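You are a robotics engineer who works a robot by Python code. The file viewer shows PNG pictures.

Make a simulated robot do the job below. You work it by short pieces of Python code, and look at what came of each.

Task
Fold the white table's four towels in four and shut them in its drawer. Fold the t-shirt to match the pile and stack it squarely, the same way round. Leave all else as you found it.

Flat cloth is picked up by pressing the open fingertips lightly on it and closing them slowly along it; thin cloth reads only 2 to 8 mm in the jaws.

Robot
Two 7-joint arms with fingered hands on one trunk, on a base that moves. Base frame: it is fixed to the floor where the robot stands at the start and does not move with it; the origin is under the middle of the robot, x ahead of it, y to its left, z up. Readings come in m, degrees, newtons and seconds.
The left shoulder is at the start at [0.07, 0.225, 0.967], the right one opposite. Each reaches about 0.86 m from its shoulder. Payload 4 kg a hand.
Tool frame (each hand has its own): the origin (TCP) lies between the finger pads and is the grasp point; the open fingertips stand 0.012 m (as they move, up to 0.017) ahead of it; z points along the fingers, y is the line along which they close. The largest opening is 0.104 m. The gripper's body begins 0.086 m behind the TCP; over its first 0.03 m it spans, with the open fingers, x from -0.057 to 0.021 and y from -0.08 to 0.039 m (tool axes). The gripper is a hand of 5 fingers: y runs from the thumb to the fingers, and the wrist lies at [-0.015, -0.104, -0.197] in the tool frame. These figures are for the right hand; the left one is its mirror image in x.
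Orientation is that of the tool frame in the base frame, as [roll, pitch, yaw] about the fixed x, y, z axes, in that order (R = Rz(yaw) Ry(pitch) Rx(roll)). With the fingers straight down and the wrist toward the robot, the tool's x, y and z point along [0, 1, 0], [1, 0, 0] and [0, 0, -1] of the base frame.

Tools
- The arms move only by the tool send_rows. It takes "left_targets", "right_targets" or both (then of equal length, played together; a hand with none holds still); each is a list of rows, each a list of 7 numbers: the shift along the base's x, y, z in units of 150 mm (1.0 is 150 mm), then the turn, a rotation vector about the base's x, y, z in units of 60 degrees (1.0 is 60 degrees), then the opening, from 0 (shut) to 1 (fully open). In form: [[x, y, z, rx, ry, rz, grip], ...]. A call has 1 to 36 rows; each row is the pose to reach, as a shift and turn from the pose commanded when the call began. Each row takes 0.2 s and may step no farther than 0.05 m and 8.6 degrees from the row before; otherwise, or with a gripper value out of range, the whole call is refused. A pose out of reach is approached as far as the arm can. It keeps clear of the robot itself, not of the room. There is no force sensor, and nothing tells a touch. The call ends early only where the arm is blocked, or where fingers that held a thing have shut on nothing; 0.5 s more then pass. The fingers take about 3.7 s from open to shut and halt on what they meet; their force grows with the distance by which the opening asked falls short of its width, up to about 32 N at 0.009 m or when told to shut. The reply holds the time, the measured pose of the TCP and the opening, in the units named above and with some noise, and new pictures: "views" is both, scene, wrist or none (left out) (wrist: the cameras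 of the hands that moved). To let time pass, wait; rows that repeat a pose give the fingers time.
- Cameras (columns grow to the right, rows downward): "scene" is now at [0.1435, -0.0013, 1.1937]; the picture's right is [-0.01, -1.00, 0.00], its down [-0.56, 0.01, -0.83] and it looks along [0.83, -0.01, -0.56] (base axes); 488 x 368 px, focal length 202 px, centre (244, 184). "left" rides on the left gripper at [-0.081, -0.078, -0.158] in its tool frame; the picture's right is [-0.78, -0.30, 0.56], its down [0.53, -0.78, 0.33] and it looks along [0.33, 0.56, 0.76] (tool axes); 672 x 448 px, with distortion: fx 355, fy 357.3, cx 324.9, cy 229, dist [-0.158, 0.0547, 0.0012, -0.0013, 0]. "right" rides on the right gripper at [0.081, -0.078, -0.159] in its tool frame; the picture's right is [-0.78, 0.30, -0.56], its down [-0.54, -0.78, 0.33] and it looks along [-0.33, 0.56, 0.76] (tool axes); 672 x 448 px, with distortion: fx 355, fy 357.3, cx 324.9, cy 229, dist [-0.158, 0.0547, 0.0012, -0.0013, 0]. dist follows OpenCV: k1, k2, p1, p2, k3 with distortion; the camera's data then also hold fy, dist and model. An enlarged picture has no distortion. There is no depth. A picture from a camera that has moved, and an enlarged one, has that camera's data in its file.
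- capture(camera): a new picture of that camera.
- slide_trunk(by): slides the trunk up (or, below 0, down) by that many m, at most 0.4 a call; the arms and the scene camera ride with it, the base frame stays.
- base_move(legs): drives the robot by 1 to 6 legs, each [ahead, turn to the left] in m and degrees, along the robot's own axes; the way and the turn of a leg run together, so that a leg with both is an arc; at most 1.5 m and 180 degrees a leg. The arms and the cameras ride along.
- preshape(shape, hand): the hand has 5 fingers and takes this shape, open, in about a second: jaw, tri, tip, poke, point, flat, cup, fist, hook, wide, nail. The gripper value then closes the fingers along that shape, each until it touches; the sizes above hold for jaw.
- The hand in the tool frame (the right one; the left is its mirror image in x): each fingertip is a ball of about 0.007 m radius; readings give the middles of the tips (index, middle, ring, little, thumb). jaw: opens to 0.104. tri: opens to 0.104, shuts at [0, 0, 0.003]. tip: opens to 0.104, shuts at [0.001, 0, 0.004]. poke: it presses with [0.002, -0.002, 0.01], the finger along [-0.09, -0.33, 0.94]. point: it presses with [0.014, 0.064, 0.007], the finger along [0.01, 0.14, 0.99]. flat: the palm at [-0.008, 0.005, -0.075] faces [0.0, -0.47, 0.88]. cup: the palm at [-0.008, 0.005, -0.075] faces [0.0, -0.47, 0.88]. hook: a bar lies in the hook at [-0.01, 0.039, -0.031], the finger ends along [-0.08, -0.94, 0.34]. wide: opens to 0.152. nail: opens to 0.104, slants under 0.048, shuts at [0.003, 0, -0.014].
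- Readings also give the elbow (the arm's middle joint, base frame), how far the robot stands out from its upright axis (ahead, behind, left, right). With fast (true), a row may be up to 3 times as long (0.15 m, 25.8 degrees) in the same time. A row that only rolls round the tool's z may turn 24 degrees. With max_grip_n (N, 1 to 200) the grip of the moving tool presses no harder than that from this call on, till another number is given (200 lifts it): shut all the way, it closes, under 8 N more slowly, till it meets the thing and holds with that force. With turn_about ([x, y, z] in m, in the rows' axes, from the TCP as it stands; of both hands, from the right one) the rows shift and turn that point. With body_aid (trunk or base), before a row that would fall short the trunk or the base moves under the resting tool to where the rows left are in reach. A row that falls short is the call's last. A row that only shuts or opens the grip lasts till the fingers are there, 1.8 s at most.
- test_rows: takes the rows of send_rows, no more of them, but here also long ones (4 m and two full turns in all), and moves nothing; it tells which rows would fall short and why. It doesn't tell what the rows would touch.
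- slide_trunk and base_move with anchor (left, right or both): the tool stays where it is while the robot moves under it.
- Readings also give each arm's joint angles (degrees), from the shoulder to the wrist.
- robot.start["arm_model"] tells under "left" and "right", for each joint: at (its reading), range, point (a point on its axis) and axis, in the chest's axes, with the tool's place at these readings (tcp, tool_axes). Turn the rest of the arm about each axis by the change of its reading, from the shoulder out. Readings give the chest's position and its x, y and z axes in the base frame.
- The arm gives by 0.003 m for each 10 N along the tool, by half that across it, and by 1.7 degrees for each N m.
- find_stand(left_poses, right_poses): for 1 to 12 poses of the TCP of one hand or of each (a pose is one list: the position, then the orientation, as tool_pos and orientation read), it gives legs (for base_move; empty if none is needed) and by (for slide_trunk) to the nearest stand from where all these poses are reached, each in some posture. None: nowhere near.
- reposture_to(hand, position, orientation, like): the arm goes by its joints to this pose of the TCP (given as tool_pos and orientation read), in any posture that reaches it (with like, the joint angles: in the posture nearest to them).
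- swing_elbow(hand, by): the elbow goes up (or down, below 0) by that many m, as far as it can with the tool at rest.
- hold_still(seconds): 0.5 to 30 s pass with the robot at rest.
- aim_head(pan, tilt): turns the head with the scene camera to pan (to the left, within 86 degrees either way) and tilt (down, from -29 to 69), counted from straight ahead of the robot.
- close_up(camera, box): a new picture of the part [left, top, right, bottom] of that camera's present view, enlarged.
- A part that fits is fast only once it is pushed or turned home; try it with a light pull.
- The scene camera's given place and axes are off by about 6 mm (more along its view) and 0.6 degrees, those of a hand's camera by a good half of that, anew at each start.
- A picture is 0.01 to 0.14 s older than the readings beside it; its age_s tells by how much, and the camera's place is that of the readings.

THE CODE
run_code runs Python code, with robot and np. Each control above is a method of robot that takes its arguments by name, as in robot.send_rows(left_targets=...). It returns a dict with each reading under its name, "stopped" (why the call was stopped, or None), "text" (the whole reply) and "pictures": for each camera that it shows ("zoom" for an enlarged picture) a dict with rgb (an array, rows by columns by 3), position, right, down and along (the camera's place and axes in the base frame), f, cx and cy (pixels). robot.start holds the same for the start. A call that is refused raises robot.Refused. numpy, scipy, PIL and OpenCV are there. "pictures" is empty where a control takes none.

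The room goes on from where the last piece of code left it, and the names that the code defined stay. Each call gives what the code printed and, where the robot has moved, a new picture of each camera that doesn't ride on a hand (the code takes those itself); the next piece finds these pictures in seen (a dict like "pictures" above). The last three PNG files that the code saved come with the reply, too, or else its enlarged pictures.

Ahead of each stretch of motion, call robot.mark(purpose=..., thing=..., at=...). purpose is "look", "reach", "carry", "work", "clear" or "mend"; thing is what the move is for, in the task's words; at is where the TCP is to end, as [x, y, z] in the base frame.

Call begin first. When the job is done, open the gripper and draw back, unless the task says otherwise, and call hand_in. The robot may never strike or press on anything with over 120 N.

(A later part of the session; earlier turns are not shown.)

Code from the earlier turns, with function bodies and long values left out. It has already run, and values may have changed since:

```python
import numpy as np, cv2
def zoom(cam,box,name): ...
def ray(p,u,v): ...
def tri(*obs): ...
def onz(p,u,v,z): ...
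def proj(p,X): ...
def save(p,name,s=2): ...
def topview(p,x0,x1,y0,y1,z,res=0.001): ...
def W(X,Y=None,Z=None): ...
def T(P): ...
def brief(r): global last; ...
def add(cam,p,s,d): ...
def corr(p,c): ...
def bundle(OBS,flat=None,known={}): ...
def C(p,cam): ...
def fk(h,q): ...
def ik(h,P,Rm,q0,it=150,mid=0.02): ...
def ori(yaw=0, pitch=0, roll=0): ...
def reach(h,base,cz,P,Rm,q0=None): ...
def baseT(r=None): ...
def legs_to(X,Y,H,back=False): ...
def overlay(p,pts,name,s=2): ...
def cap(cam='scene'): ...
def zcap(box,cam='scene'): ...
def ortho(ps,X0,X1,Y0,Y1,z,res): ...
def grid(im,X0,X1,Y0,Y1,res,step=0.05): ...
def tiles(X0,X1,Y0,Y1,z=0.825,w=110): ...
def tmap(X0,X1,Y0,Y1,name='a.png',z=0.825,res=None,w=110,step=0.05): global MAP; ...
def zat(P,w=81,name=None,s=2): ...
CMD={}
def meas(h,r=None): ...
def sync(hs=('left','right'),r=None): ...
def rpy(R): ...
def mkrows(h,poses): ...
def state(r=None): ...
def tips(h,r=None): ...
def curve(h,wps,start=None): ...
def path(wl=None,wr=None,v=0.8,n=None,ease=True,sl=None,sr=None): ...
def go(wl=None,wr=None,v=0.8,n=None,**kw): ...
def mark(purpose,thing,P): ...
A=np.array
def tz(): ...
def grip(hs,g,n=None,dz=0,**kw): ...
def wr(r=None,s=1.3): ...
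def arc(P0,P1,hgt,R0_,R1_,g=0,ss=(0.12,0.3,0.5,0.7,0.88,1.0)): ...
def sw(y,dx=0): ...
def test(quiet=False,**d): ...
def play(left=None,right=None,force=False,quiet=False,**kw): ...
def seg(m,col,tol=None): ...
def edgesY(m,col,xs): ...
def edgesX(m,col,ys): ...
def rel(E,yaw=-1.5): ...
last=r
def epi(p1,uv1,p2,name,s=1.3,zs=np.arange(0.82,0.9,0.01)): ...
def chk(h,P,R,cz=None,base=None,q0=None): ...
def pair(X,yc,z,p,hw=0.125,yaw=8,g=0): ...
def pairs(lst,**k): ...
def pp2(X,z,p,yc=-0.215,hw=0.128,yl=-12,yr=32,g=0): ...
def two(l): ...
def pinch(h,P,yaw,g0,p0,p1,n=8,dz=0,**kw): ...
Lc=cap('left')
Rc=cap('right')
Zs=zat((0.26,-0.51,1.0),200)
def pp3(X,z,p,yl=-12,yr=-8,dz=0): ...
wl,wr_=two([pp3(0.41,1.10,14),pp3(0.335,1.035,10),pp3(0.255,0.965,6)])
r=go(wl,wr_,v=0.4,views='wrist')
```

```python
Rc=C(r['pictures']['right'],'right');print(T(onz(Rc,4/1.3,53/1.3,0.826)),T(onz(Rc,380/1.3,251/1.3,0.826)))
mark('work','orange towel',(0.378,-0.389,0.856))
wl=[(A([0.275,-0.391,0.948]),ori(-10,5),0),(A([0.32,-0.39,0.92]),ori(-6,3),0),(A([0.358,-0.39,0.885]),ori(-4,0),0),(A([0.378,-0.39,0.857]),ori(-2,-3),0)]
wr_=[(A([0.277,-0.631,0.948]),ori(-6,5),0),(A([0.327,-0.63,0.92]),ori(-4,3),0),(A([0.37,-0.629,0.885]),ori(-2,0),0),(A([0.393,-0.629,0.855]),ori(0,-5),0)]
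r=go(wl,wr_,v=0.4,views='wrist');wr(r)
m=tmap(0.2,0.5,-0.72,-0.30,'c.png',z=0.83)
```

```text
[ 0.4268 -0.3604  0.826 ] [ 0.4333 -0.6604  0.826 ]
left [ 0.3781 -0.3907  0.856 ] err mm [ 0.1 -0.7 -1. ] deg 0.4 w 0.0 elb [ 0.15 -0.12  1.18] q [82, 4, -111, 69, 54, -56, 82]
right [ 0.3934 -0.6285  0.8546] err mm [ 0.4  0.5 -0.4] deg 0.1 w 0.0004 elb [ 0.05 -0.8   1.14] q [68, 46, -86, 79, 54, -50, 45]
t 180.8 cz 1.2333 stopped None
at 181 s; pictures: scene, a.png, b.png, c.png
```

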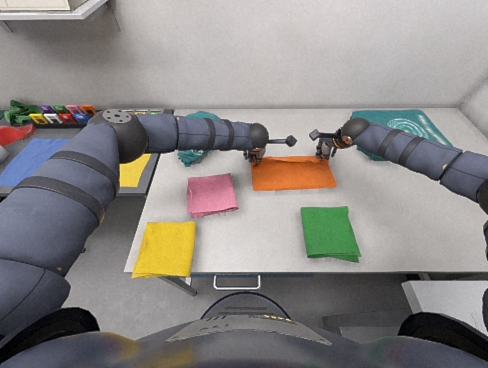

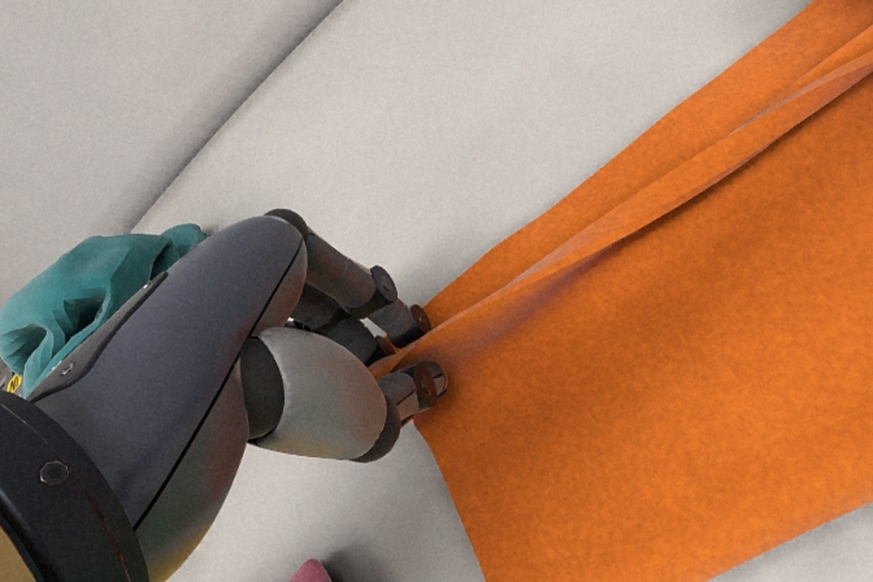

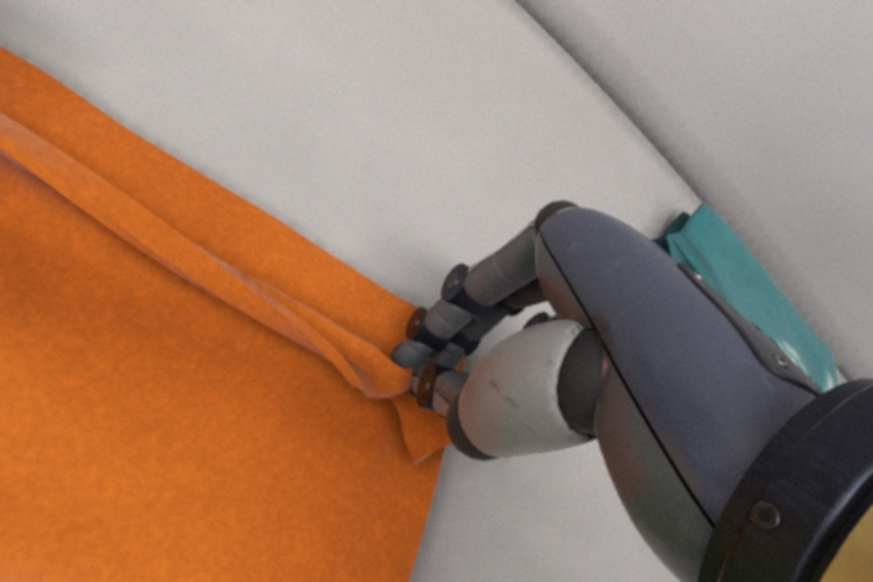

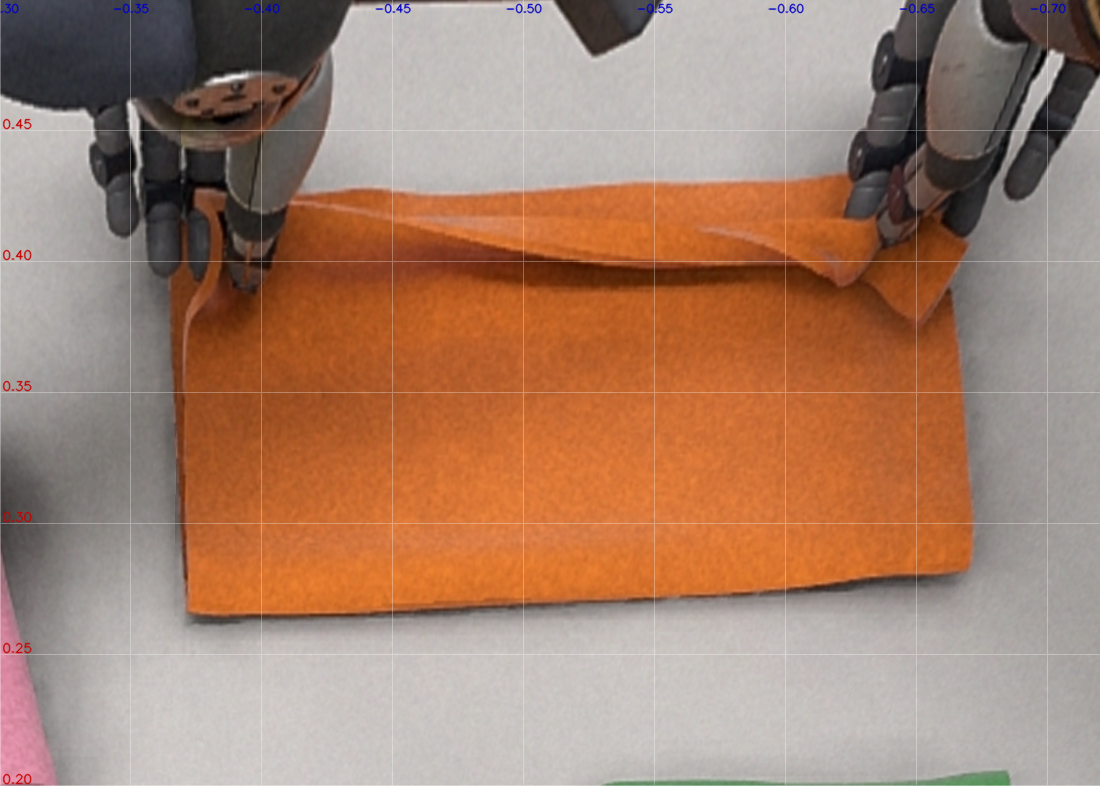

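```python
EL=A([0.385,-0.389,0.86]);ER=A([0.389,-0.629,0.86]);mark('clear','orange towel',EL+[0,0,0.06])
r=go([(EL,ori(-2,-3),0.02),(EL+[0.003,0,0.005],ori(-2,0),0.15),(EL+[0.012,0,0.012],ori(-2,4),0.4)],[(ER,ori(0,-5),0.02),(ER+[0.003,0,0.005],ori(0,-2),0.15),(ER+[0.012,0,0.012],ori(0,2),0.4)],n=7,quiet=True)
r=go([(EL+[0.018,0,0.045],ori(-2,4),0.4),(EL+[0.0,0.05,0.09],ori(-5,4),0.4),(A([0.27,-0.08,1.0]),ori(-10,0),0.4)],[(ER+[0.018,0,0.045],ori(3,2),0.4),(ER+[0.0,-0.02,0.055],ori(35,4),0.4),(A([0.352,-0.665,0.89]),ori(88,8),0.36)],v=0.9,views='wrist');wr(r)
m=tmap(0.2,0.5,-0.72,-0.30,'c.png',z=0.828);edgesY(m,'o',[0.29,0.32,0.35,0.38,0.41]);edgesX(m,'o',[-0.38,-0.5,-0.62])
```

```text
left [ 0.2706 -0.0803  0.9998] err mm [ 0.6 -0.3 -0.2] deg 0.2 w 0.0389 elb [-0.04  0.18  1.27] q [107, 68, -117, 120, 60, -51, 55]
right [ 0.3521 -0.6643  0.8906] err mm [0.1 0.7 0.6] deg 0.3 w 0.0365 elb [ 0.06 -0.78  1.13] q [66, 42, -71, 45, 122, -81, -96]
t 186.1 cz 1.2339 stopped None
X 0.29 Y -0.3703 .. -0.6719
X 0.32 Y -0.3687 .. -0.6704
X 0.35 Y -0.3668 .. -0.6685
X 0.38 Y -0.3657 .. -0.6673
X 0.41 Y -0.3649 .. -0.6631
Y -0.38 X 0.2755 .. 0.4255
Y -0.5 X 0.2759 .. 0.4278
Y -0.62 X 0.2793 .. 0.4347
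at 186 s; pictures: scene, a.png, b.png, c.png
```

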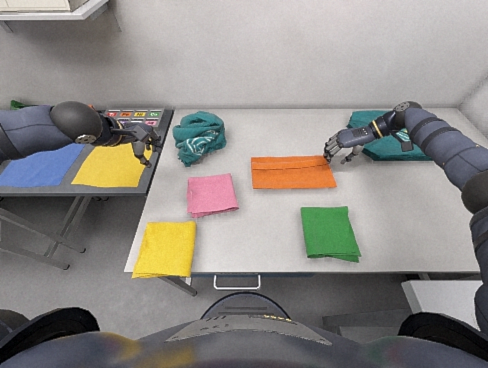

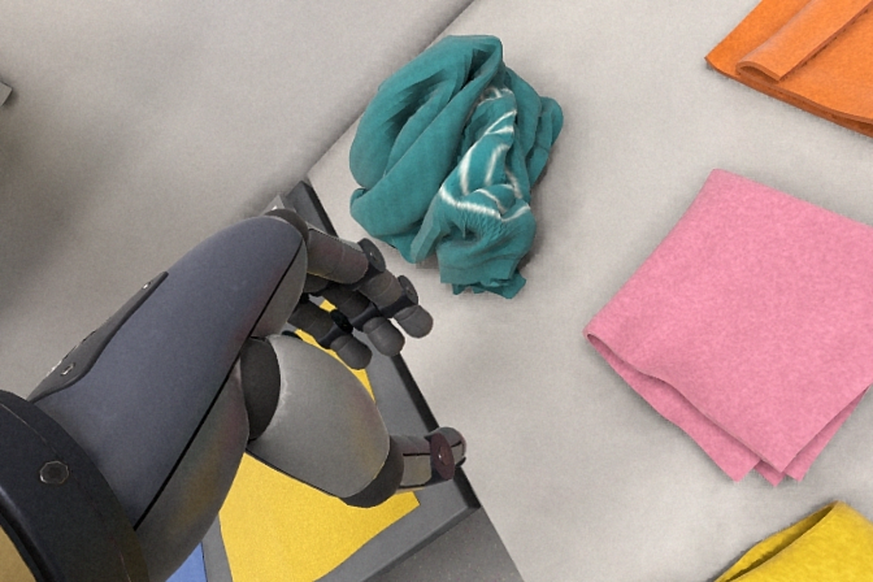

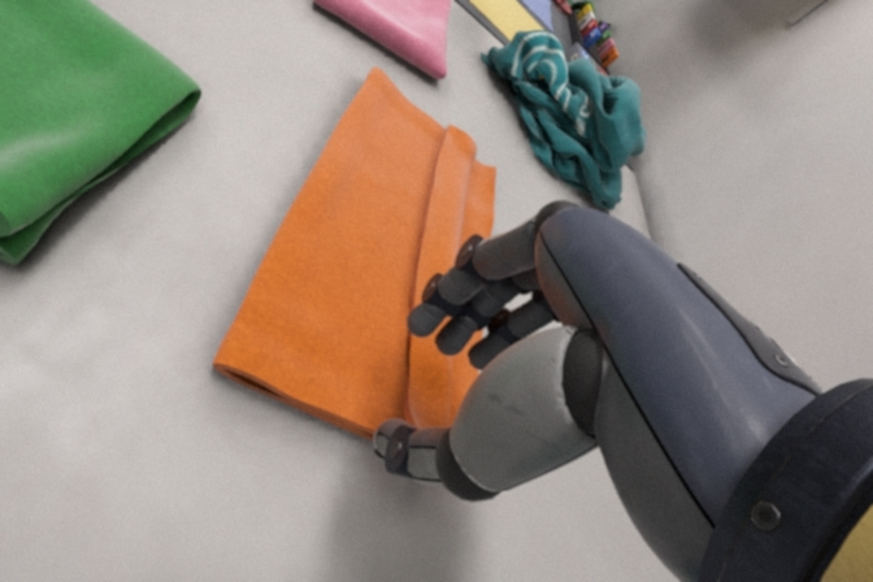

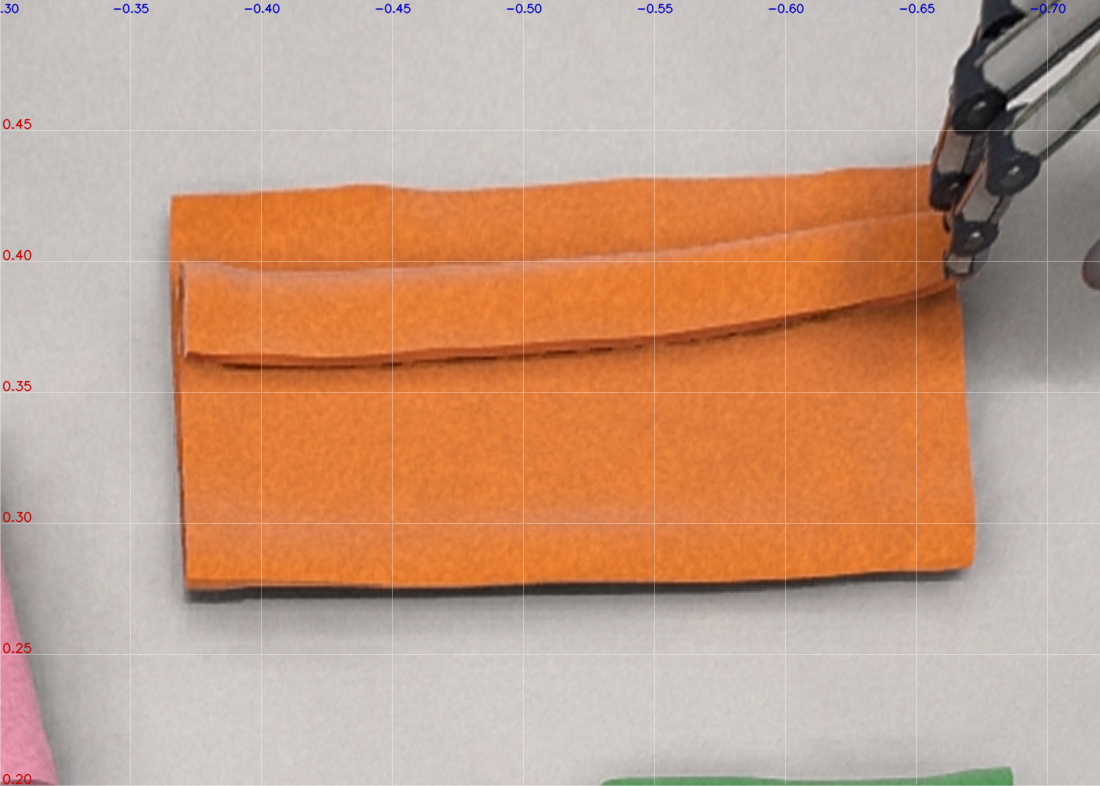

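```python
ZL=zcap([500,0,672,115],'left');save(ZL,'a.png',1.3)
Zs=zat((0.36,-0.41,0.83),60,'b.png');Zs2=zat((0.37,-0.62,0.83),60,'c.png')
```

```text
at 186 s; pictures: a.png, b.png, c.png
```

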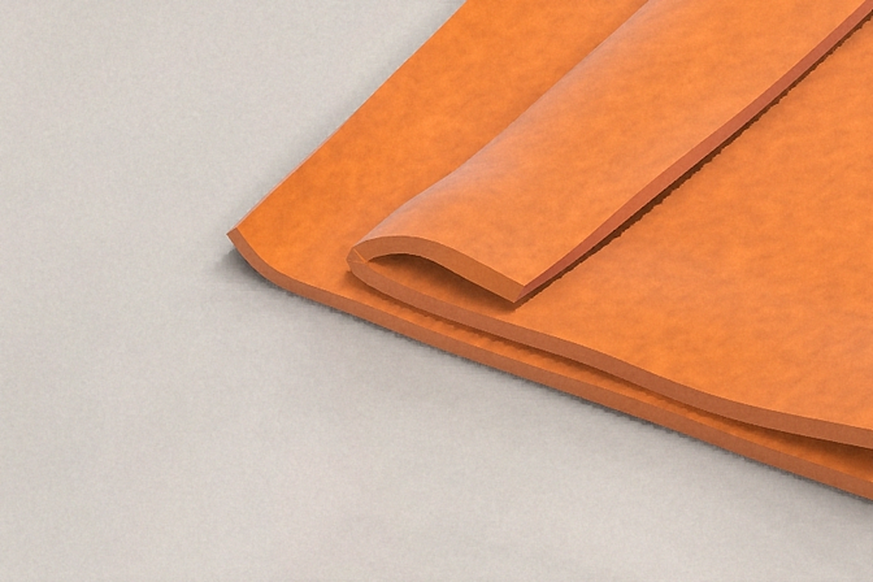

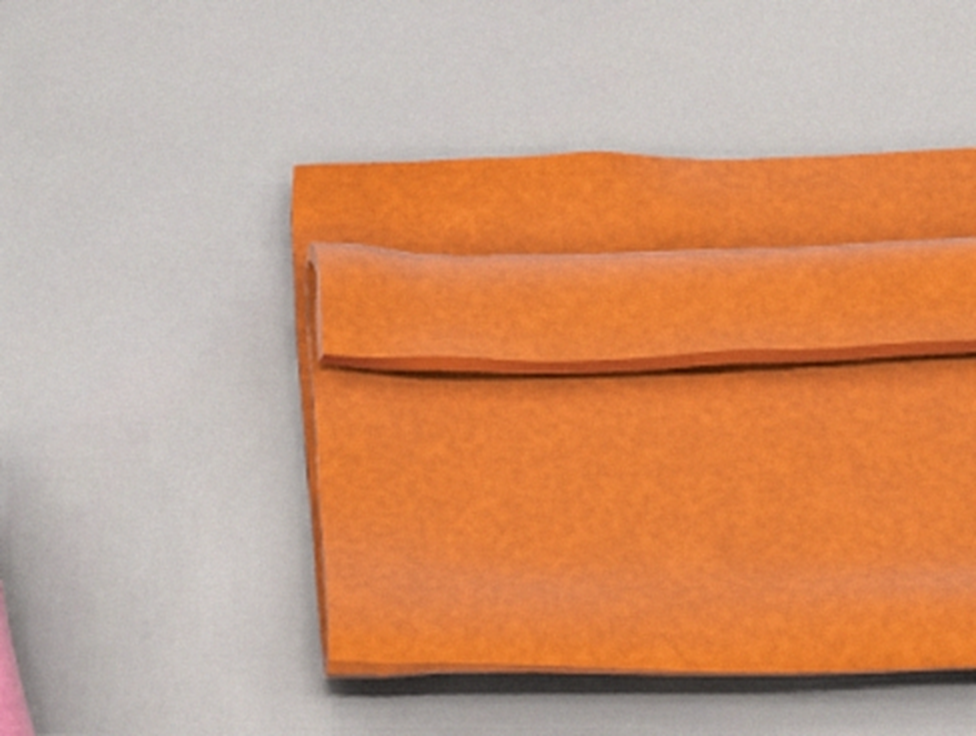

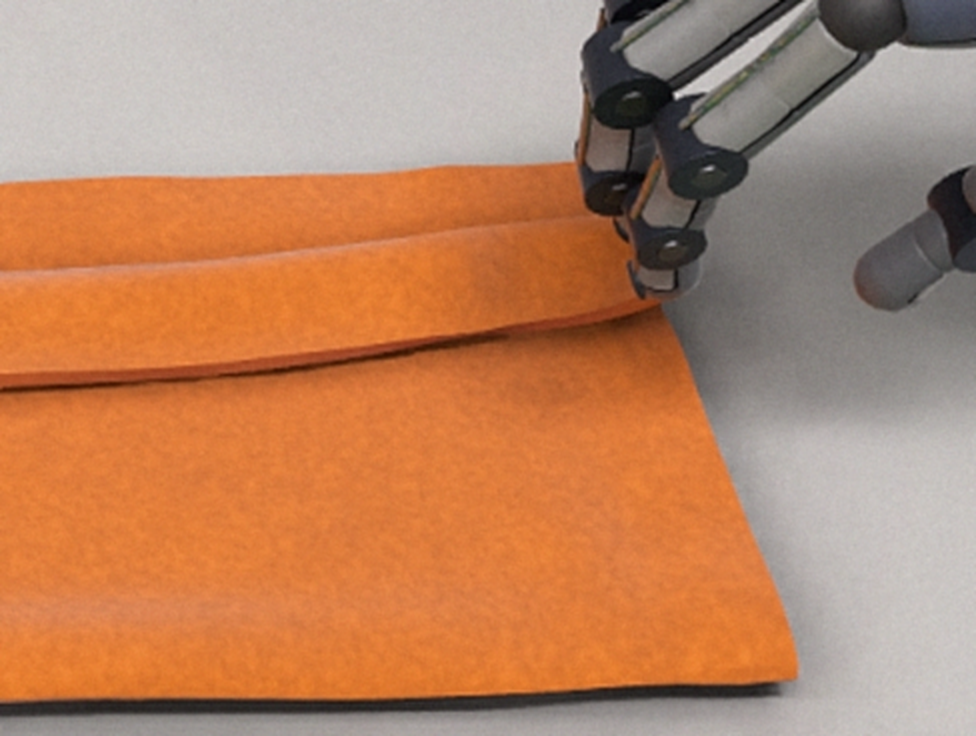

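```python
X,e=tri((Zs,322/2,361/2),(ZL,517/1.3,296/1.3));print(T(X),e)
X,e=tri((Zs,293/2,168/2),(ZL,229/1.3,233/1.3));print(T(X),e)
def thumb_pose(h,Pt,R,g):
    w=0.0075+0.0525*g
    return (A(Pt)-R@A([0,-w,0.003]),R,g)
RL=ori(-6,28);RR=ori(10,28);g=0.45
mark('mend','orange towel',(0.44,-0.39,0.87))
tl=lambda X,z: thumb_pose('left',(X,-0.388,z),RL,g)
tr=lambda X,z: thumb_pose('right',(X,-0.642,z),RR,g)
r=go([(A([0.33,-0.28,0.95]),ori(-8,15),g),tl(0.335,0.865),tl(0.339,0.840)],[(A([0.36,-0.65,0.90]),ori(45,18),g),tr(0.358,0.865),tr(0.362,0.840)],v=0.85,views='wrist');wr(r)
print(tips('left')[4],tips('right')[4])
```

```text
[ 0.3577 -0.3712  0.8361] [0.0004, 0.0004]
[ 0.4221 -0.3654  0.8311] [0.0005, 0.0005]
left [ 0.3649 -0.3917  0.8567] err mm [-0.  -0.9 -0.6] deg 0.3 w 0.0452 elb [ 0.14 -0.09  1.13] q [73, 10, -114, 86, 1, -69, 111]
right [ 0.3875 -0.6384  0.8573] err mm [-0.2 -0.9  0. ] deg 0.2 w 0.0445 elb [-0.07 -0.81  1.03] q [24, 48, -41, 92, 12, -25, 45]
t 189.4 cz 1.2326 stopped None
[ 0.3386 -0.3886  0.8391] [ 0.3617 -0.6433  0.8398]
at 189 s; pictures: scene, a.png, b.png
```

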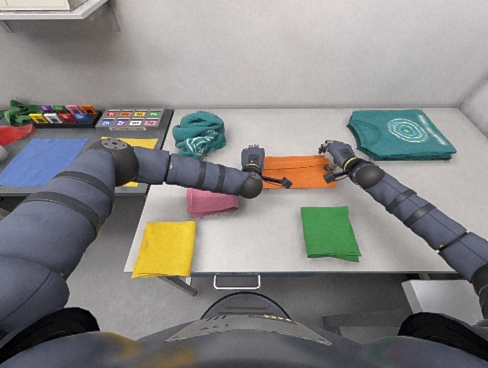

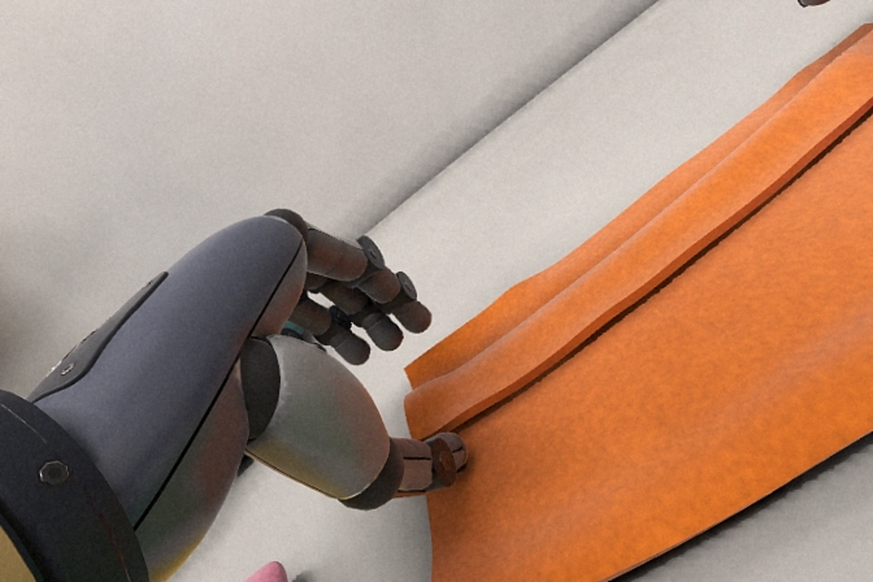

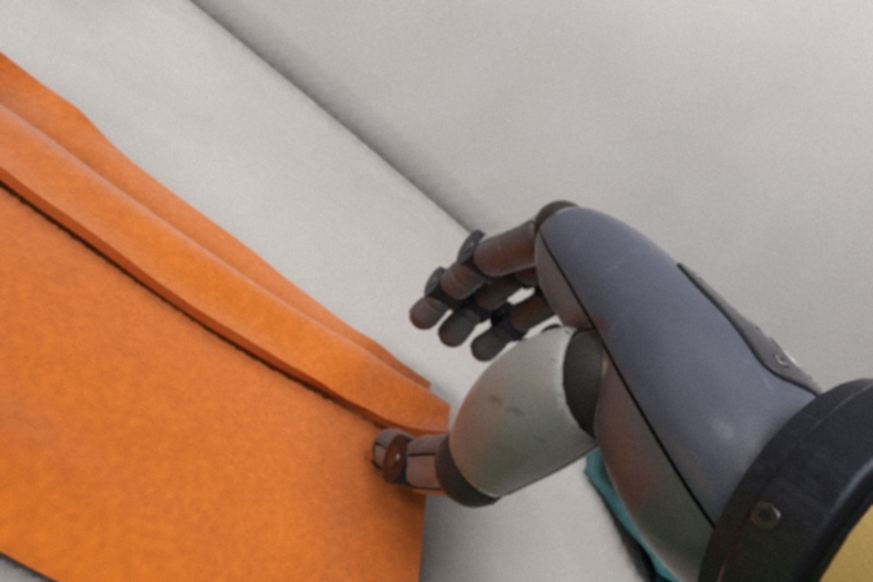

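```python
r=go([tl(0.352,0.8395),tl(0.366,0.843),tl(0.380,0.852),tl(0.392,0.864)],[tr(0.376,0.8395),tr(0.389,0.843),tr(0.402,0.852),tr(0.412,0.864)],n=9,views='wrist');wr(r)
m=tmap(0.2,0.5,-0.72,-0.30,'c.png',z=0.828)
```

```text
left [ 0.4181 -0.391   0.8809] err mm [ 0.2 -0.2 -0.4] deg 0.2 w 0.0452 elb [ 0.14 -0.09  1.14] q [76, 9, -111, 78, 6, -61, 107]
right [ 0.4375 -0.6378  0.8812] err mm [-0.1 -0.3 -0.1] deg 0.3 w 0.0445 elb [-0.03 -0.8   1.05] q [36, 46, -48, 84, 21, -24, 39]
t 191.7 cz 1.233 stopped None
at 192 s; pictures: scene, a.png, b.png, c.png
```

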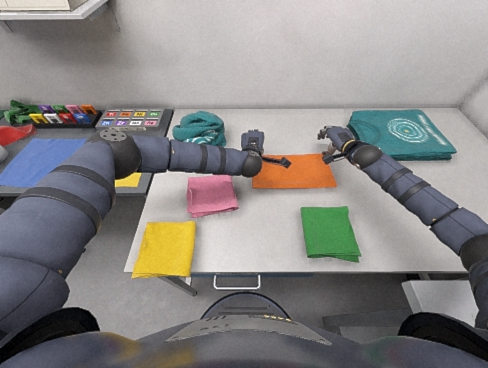

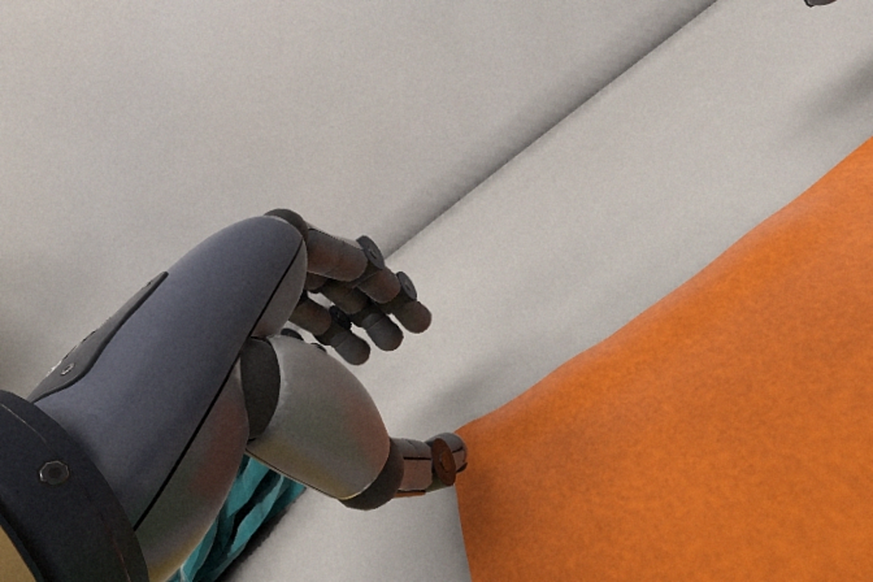

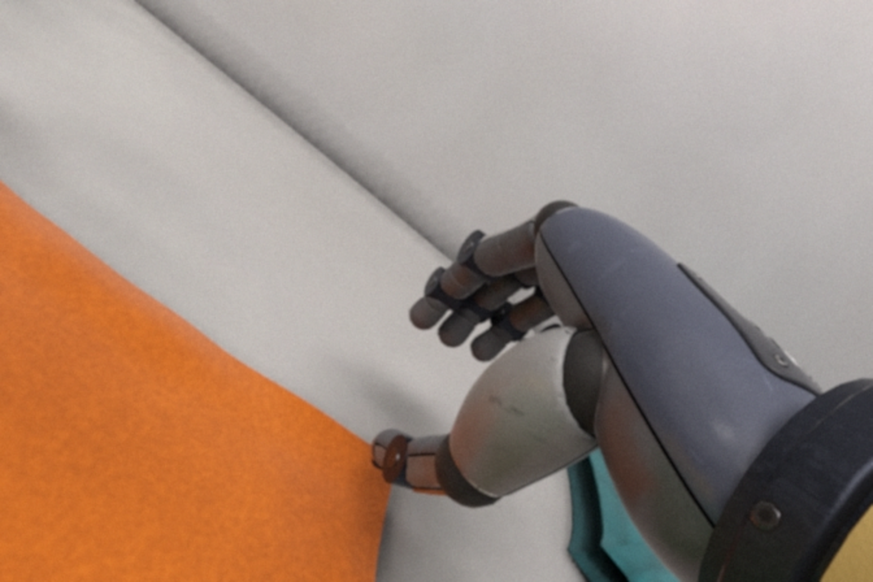

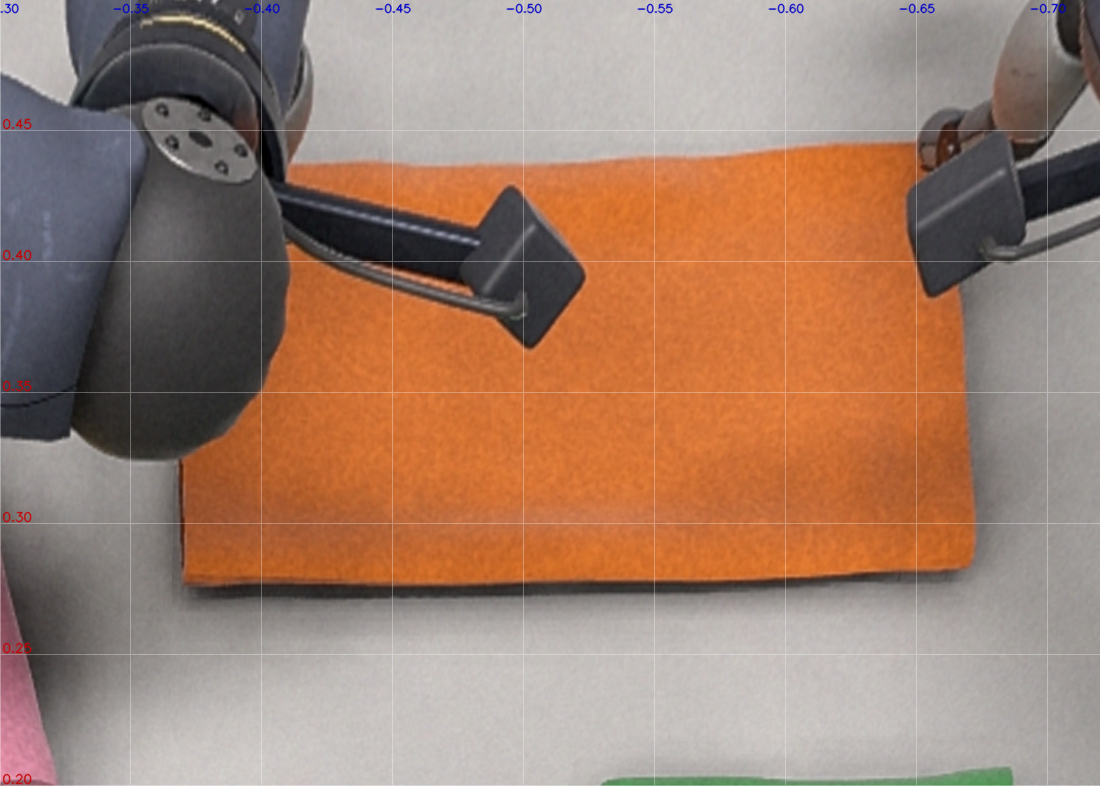

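```python
yaw=90;d=A([np.cos(np.radians(yaw)),np.sin(np.radians(yaw)),0])
P=A([0.356,-0.668,0.8345])+0.017*d;Rg=ori(yaw,12);mark('reach','orange towel',P)
r=go([(A([0.39,-0.34,0.93]),ori(-6,20),0.45),(A([0.33,-0.2,0.98]),ori(-8,10),0.45),(A([0.27,-0.08,1.0]),ori(-10,0),0.45)],[(A([0.40,-0.645,0.895]),ori(45,18),0.4),(P+[0,0,0.028],Rg,0.33),(P,Rg,0.33)],v=0.85,views='wrist');save(r['pictures']['right'],'a.png',1.3);print(tips('right')[[0,1,4]])
r=pinch('right',P,yaw,0.33,12,22,n=7,views='wrist');wr(r);print(tips('right')[[0,1,4]])
m=tmap(0.2,0.5,-0.72,-0.30,'c.png',z=0.828);edgesY(m,'o',[0.29,0.32,0.35,0.38,0.41]);edgesX(m,'o',[-0.39,-0.5,-0.6])
```

```text
left [ 0.2701 -0.081   0.9995] err mm [ 0.1 -1.  -0.5] deg 0.6 w 0.0452 elb [-0.04  0.17  1.27] q [108, 68, -118, 120, 60, -51, 54]
right [ 0.3561 -0.6517  0.8374] err mm [ 0.1 -0.7  2.9] deg 0.3 w 0.0345 elb [ 0.08 -0.73  1.11] q [63, 32, -70, 26, 124, -84, -109]
t 195.6 cz 1.2326 stopped None
[[ 0.3507 -0.6273  0.8383]
 [ 0.3664 -0.6266  0.8387]
 [ 0.3556 -0.6736  0.8301]]
right hand would fall short: row 6, 7 (row 6: the arm is stretched; short by 0.002 m and 3.0 degrees; the last pose is in reach with the trunk moved by -0.05 m; with body_aid the robot looks for a place from which the rows are in reach)
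Traceback (most recent call last):
  File "code77", line 5, in <module>
    r=pinch('right',P,yaw,0.33,12,22,n=7,views='wrist');wr(r);print(tips('right')[[0,1,4]])
  File "code54", line 4, in pinch
    return play(**{h:ps},**kw)
  File "code25", line 13, in play
    if not force and not test(left=left,right=right): raise RuntimeError('not in reach; nothing moved')
                                                      ^^^^^^^^^^^^^^^^^^^^^^^^^^^^^^^^^^^^^^^^^^^^^^^^^
RuntimeError: not in reach; nothing moved
at 196 s; pictures: scene, a.png
```

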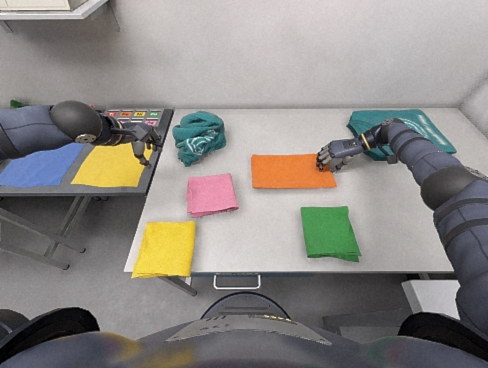

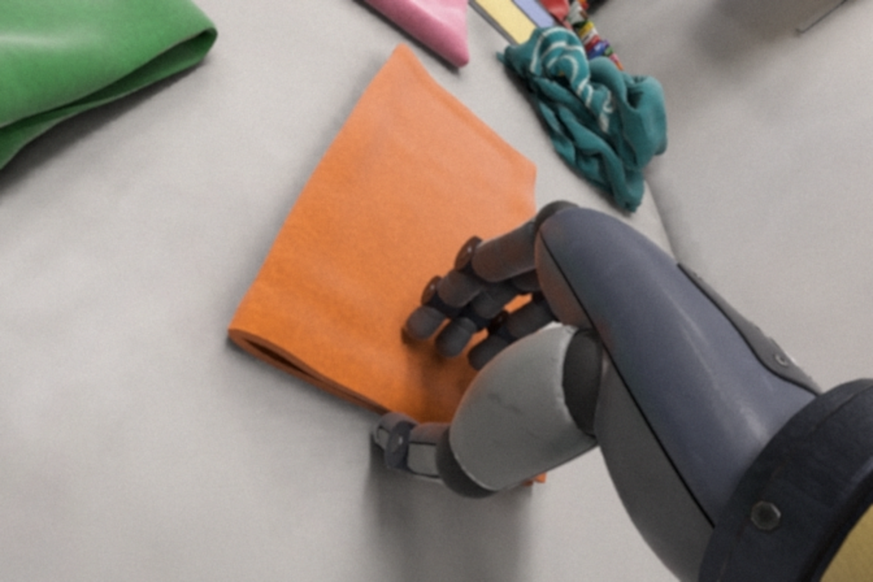

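```python
n=7;ps=[(P+A([0,0.006,0])*(i+1)/n,ori(yaw,12+5*((i+1)/n)**1.5),0.33*(1-(i+1)/n)) for i in range(n)]
r=play(None,ps,views='wrist');save(r['pictures']['right'],'a.png',1.3);print(tips('right')[[0,1,4]])
m=tmap(0.2,0.5,-0.72,-0.30,'c.png',z=0.828);edgesY(m,'o',[0.29,0.32,0.35,0.38,0.41]);edgesX(m,'o',[-0.39,-0.5,-0.6])
kk=seg(m,'o');i=np.where(kk[int((m['X1']-0.353)/m['res'])])[0];yl=m['Y1']-i[0]*m['res']
E=A([0.351,yl-0.038,0.858]);print(E);mark('work','orange towel',E)
pp=path(None,arc(CMD['right'][0],E,0.10,CMD['right'][1],ori(91,5)),v=0.45);print(len(pp['right']))
k=6
r=play(None,pp['right'][:k],views='wrist');wr(r);zat(CMD['right'][0]-[0,0,0.03],90,'c.png');
```

```text
left [ 0.2698 -0.0809  0.9995] err mm [-0.2 -0.9 -0.5] deg 0.4 w 0.0452 elb [-0.04  0.17  1.27] q [108, 68, -118, 120, 60, -51, 54]
right [ 0.3562 -0.645   0.8354] err mm [ 0.2 -0.   0.9] deg 0.2 w 0.0065 elb [ 0.11 -0.69  1.11] q [65, 24, -64, 7, 122, -92, -118]
t 197.7 cz 1.233 stopped None
[[ 0.3445 -0.633   0.8352]
 [ 0.3683 -0.6351  0.8364]
 [ 0.3557 -0.6428  0.8373]]
X 0.29 Y -0.3764 .. -0.6517
X 0.32 Y -0.3760 .. -0.6681
X 0.35 Y -0.3748 .. -0.6581
X 0.38 Y -0.3737 .. -0.6402
X 0.41 Y -0.3737 .. -0.6295
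Y -0.39 X 0.2793 .. 0.4420
Y -0.5 X 0.2778 .. 0.4374
Y -0.6 X 0.2793 .. 0.4366
[ 0.351  -0.4128  0.858 ]
15
left [ 0.2702 -0.0805  0.9993] err mm [ 0.2 -0.5 -0.7] deg 0.5 w 0.0452 elb [-0.04  0.17  1.27] q [108, 68, -118, 120, 60, -51, 54]
right [ 0.354  -0.5672  0.9336] err mm [-0.3  0.   0.1] deg 0.1 w 0.002 elb [ 0.07 -0.77  1.13] q [66, 40, -68, 58, 120, -76, -84]
t 199.8 cz 1.2331 stopped None
at 200 s; pictures: scene, a.png, b.png, c.png
```

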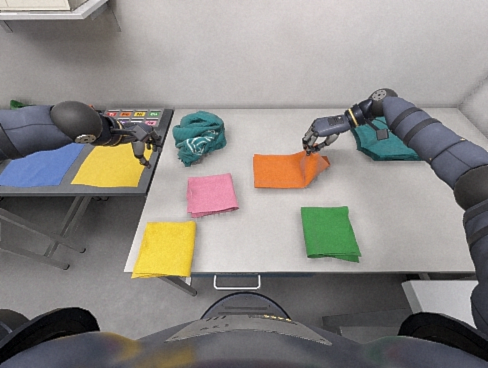

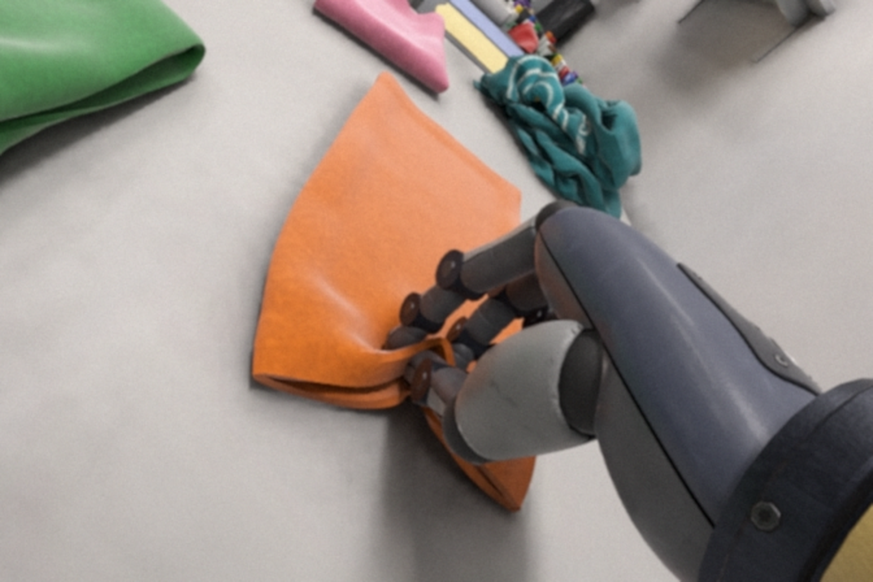

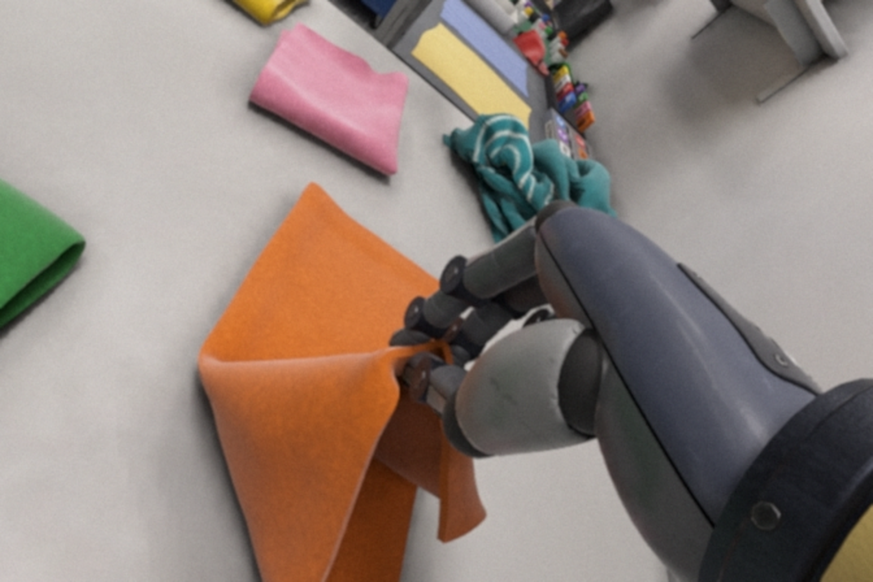

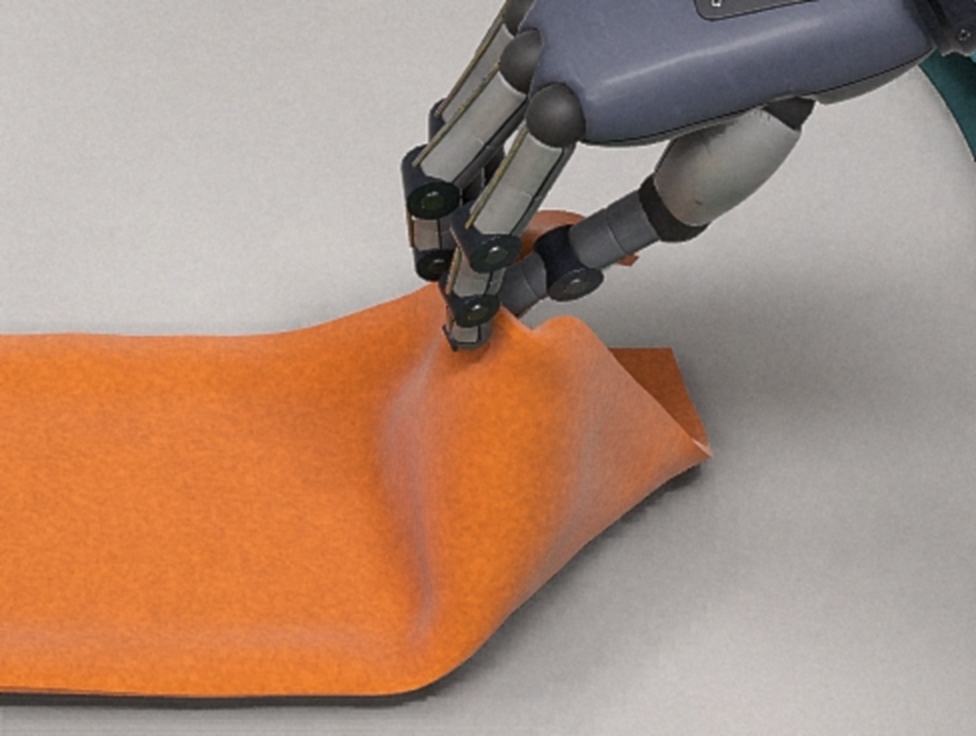

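```python
mark('mend','orange towel',(0.356,-0.652,0.85))
back=pp['right'][:k-1][::-1][:-1]+[(A([0.356,-0.648,0.846]),ori(90,14),0)]
r=play(None,back,quiet=True)
r=go(None,[(A([0.356,-0.65,0.848]),ori(90,14),0.15),(A([0.354,-0.657,0.855]),ori(90,12),0.36),(A([0.345,-0.662,0.875]),ori(86,12),0.45)],n=8,views='wrist');wr(r)
m=tmap(0.2,0.5,-0.72,-0.30,'c.png',z=0.828);edgesY(m,'o',[0.29,0.32,0.35,0.38,0.41]);edgesX(m,'o',[-0.39,-0.5,-0.6])
```

```text
left [ 0.2702 -0.0808  0.9993] err mm [ 0.2 -0.8 -0.7] deg 0.5 w 0.0452 elb [-0.04  0.17  1.27] q [108, 68, -118, 120, 60, -51, 54]
right [ 0.345  -0.6621  0.8745] err mm [ 0.  -0.1 -0.5] deg 0.2 w 0.0499 elb [ 0.05 -0.78  1.12] q [61, 43, -66, 45, 122, -80, -97]
t 203.8 cz 1.2327 stopped None
X 0.29 Y -0.3775 .. -0.6203
X 0.32 Y -0.3775 .. -0.6860
X 0.35 Y -0.3767 .. -0.6906
X 0.38 Y -0.3760 .. -0.6853
X 0.41 Y -0.3764 .. -0.6192
Y -0.39 X 0.2808 .. 0.4435
Y -0.5 X 0.2778 .. 0.4374
Y -0.6 X 0.2854 .. 0.4213
at 204 s; pictures: scene, b.png, c.png
```

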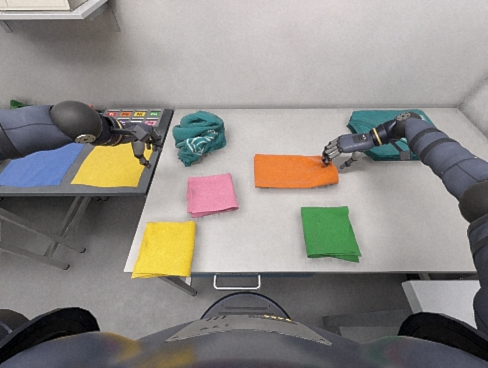

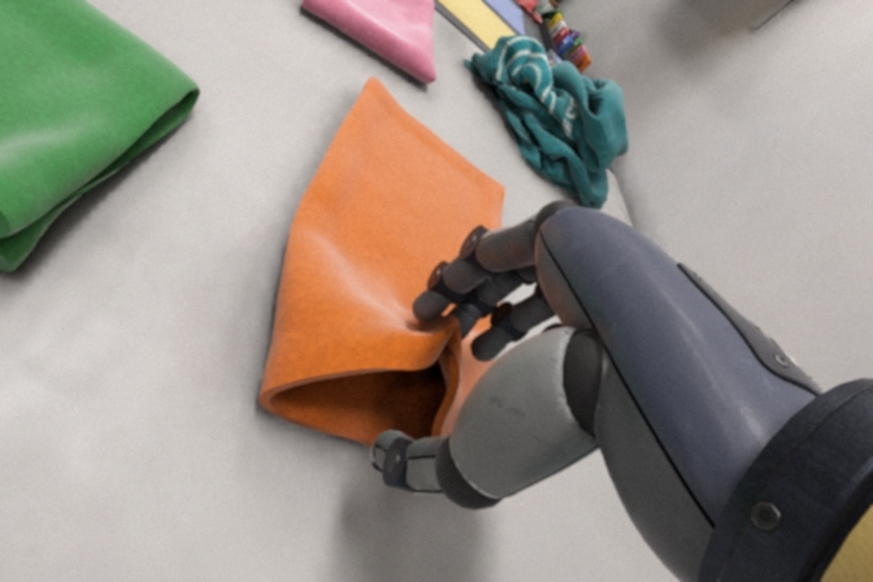

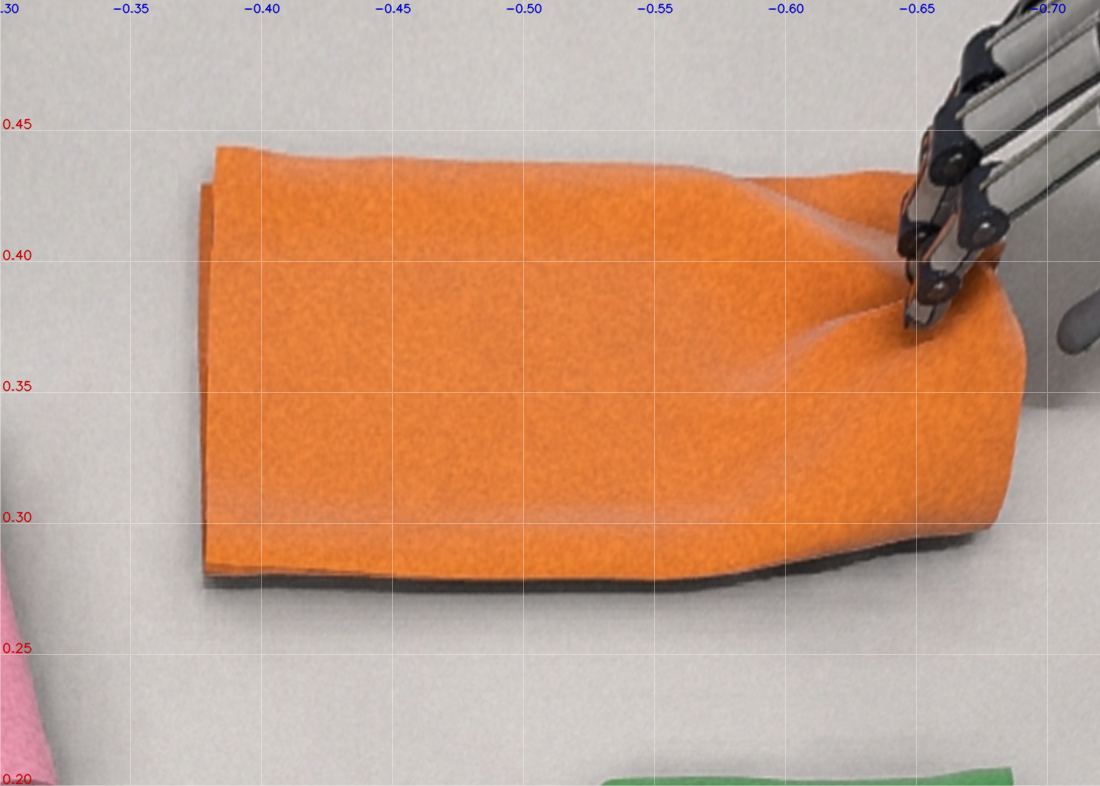

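```python
save(zcap([250,170,450,340],'right'),'a.png',1.3);zat((0.35,-0.64,0.87),50,'b.png');print(last['right_fingertips'],tips('right'))
```

```text
[[0.0063, 0.0337, 0.0035], [-0.0113, 0.0332, 0.0041], [-0.0282, 0.0312, 0.0008], [-0.0428, 0.032, -0.0126], [0.0003, -0.0308, 0.0033]] [[ 0.341  -0.628   0.8781]
 [ 0.3586 -0.6296  0.8775]
 [ 0.3752 -0.6334  0.8803]
 [ 0.3897 -0.6364  0.8936]
 [ 0.3428 -0.6914  0.8648]]
at 204 s; pictures: a.png, b.png
```

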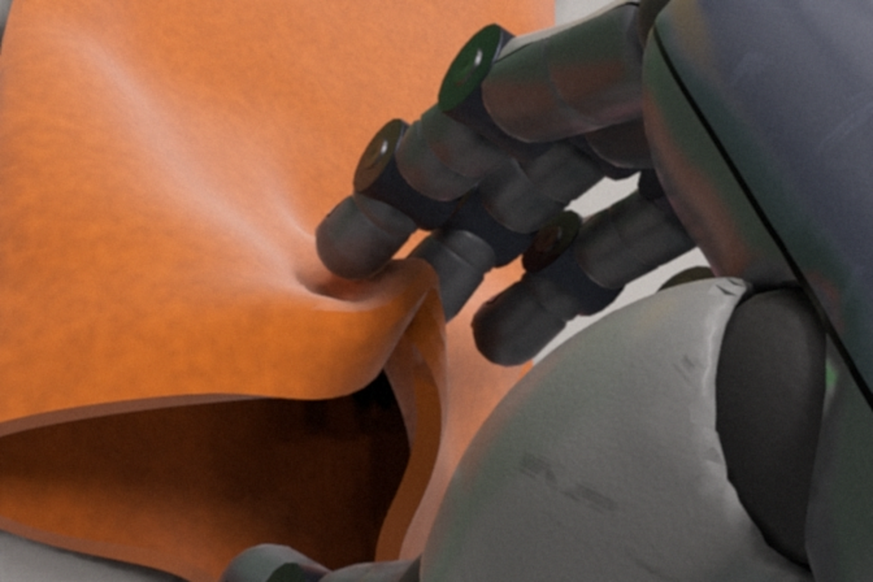

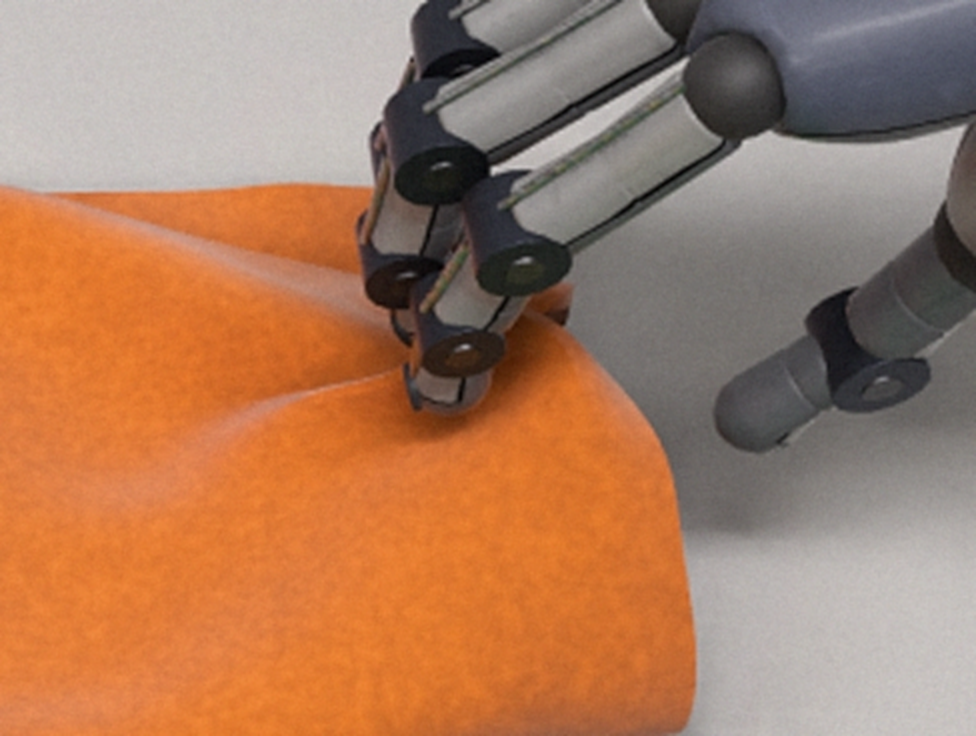

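```python
yaw=-88;d=A([np.cos(np.radians(yaw)),np.sin(np.radians(yaw)),0])
P=A([0.349,-0.3765,0.834])+0.0215*d;Rg=ori(yaw,11);mark('reach','orange towel',P)
r=robot.slide_trunk(by=-0.06,anchor='right');last=r;sync();state()
r=go([(A([0.32,-0.28,0.92]),ori(-55,6),0.42),(P+[0,0,0.028],Rg,0.42),(P,Rg,0.42)],None,v=0.85,views='wrist');save(r['pictures']['left'],'b.png',1.3);print(tips('left')[[0,1,4]])
```

```text
left [ 0.2701 -0.0805  0.9398] err mm [0. 0. 0.] deg 0.0 w 0.0452 elb [-0.04  0.17  1.21] q [109, 68, -119, 120, 60, -50, 55]
right [ 0.3447 -0.6618  0.8753] err mm [0. 0. 0.] deg 0.0 w 0.0468 elb [ 0.04 -0.8   1.08] q [66, 47, -68, 53, 124, -81, -90]
t 205.7 cz 1.1739 stopped None
left [ 0.3497 -0.3984  0.8377] err mm [-0.1 -0.4  3.7] deg 0.2 w 0.0438 elb [ 0.13 -0.06  1.08] q [73, 15, -90, 59, 121, -48, -64]
right [ 0.344  -0.6618  0.8758] err mm [-0.7  0.   0.5] deg 0.1 w 0.0471 elb [ 0.04 -0.8   1.08] q [66, 47, -68, 53, 124, -81, -90]
t 208.6 cz 1.1732 stopped None
[[ 0.3451 -0.4279  0.8396]
 [ 0.3616 -0.4283  0.8392]
 [ 0.3491 -0.3705  0.8291]]
at 209 s; pictures: scene, b.png
```

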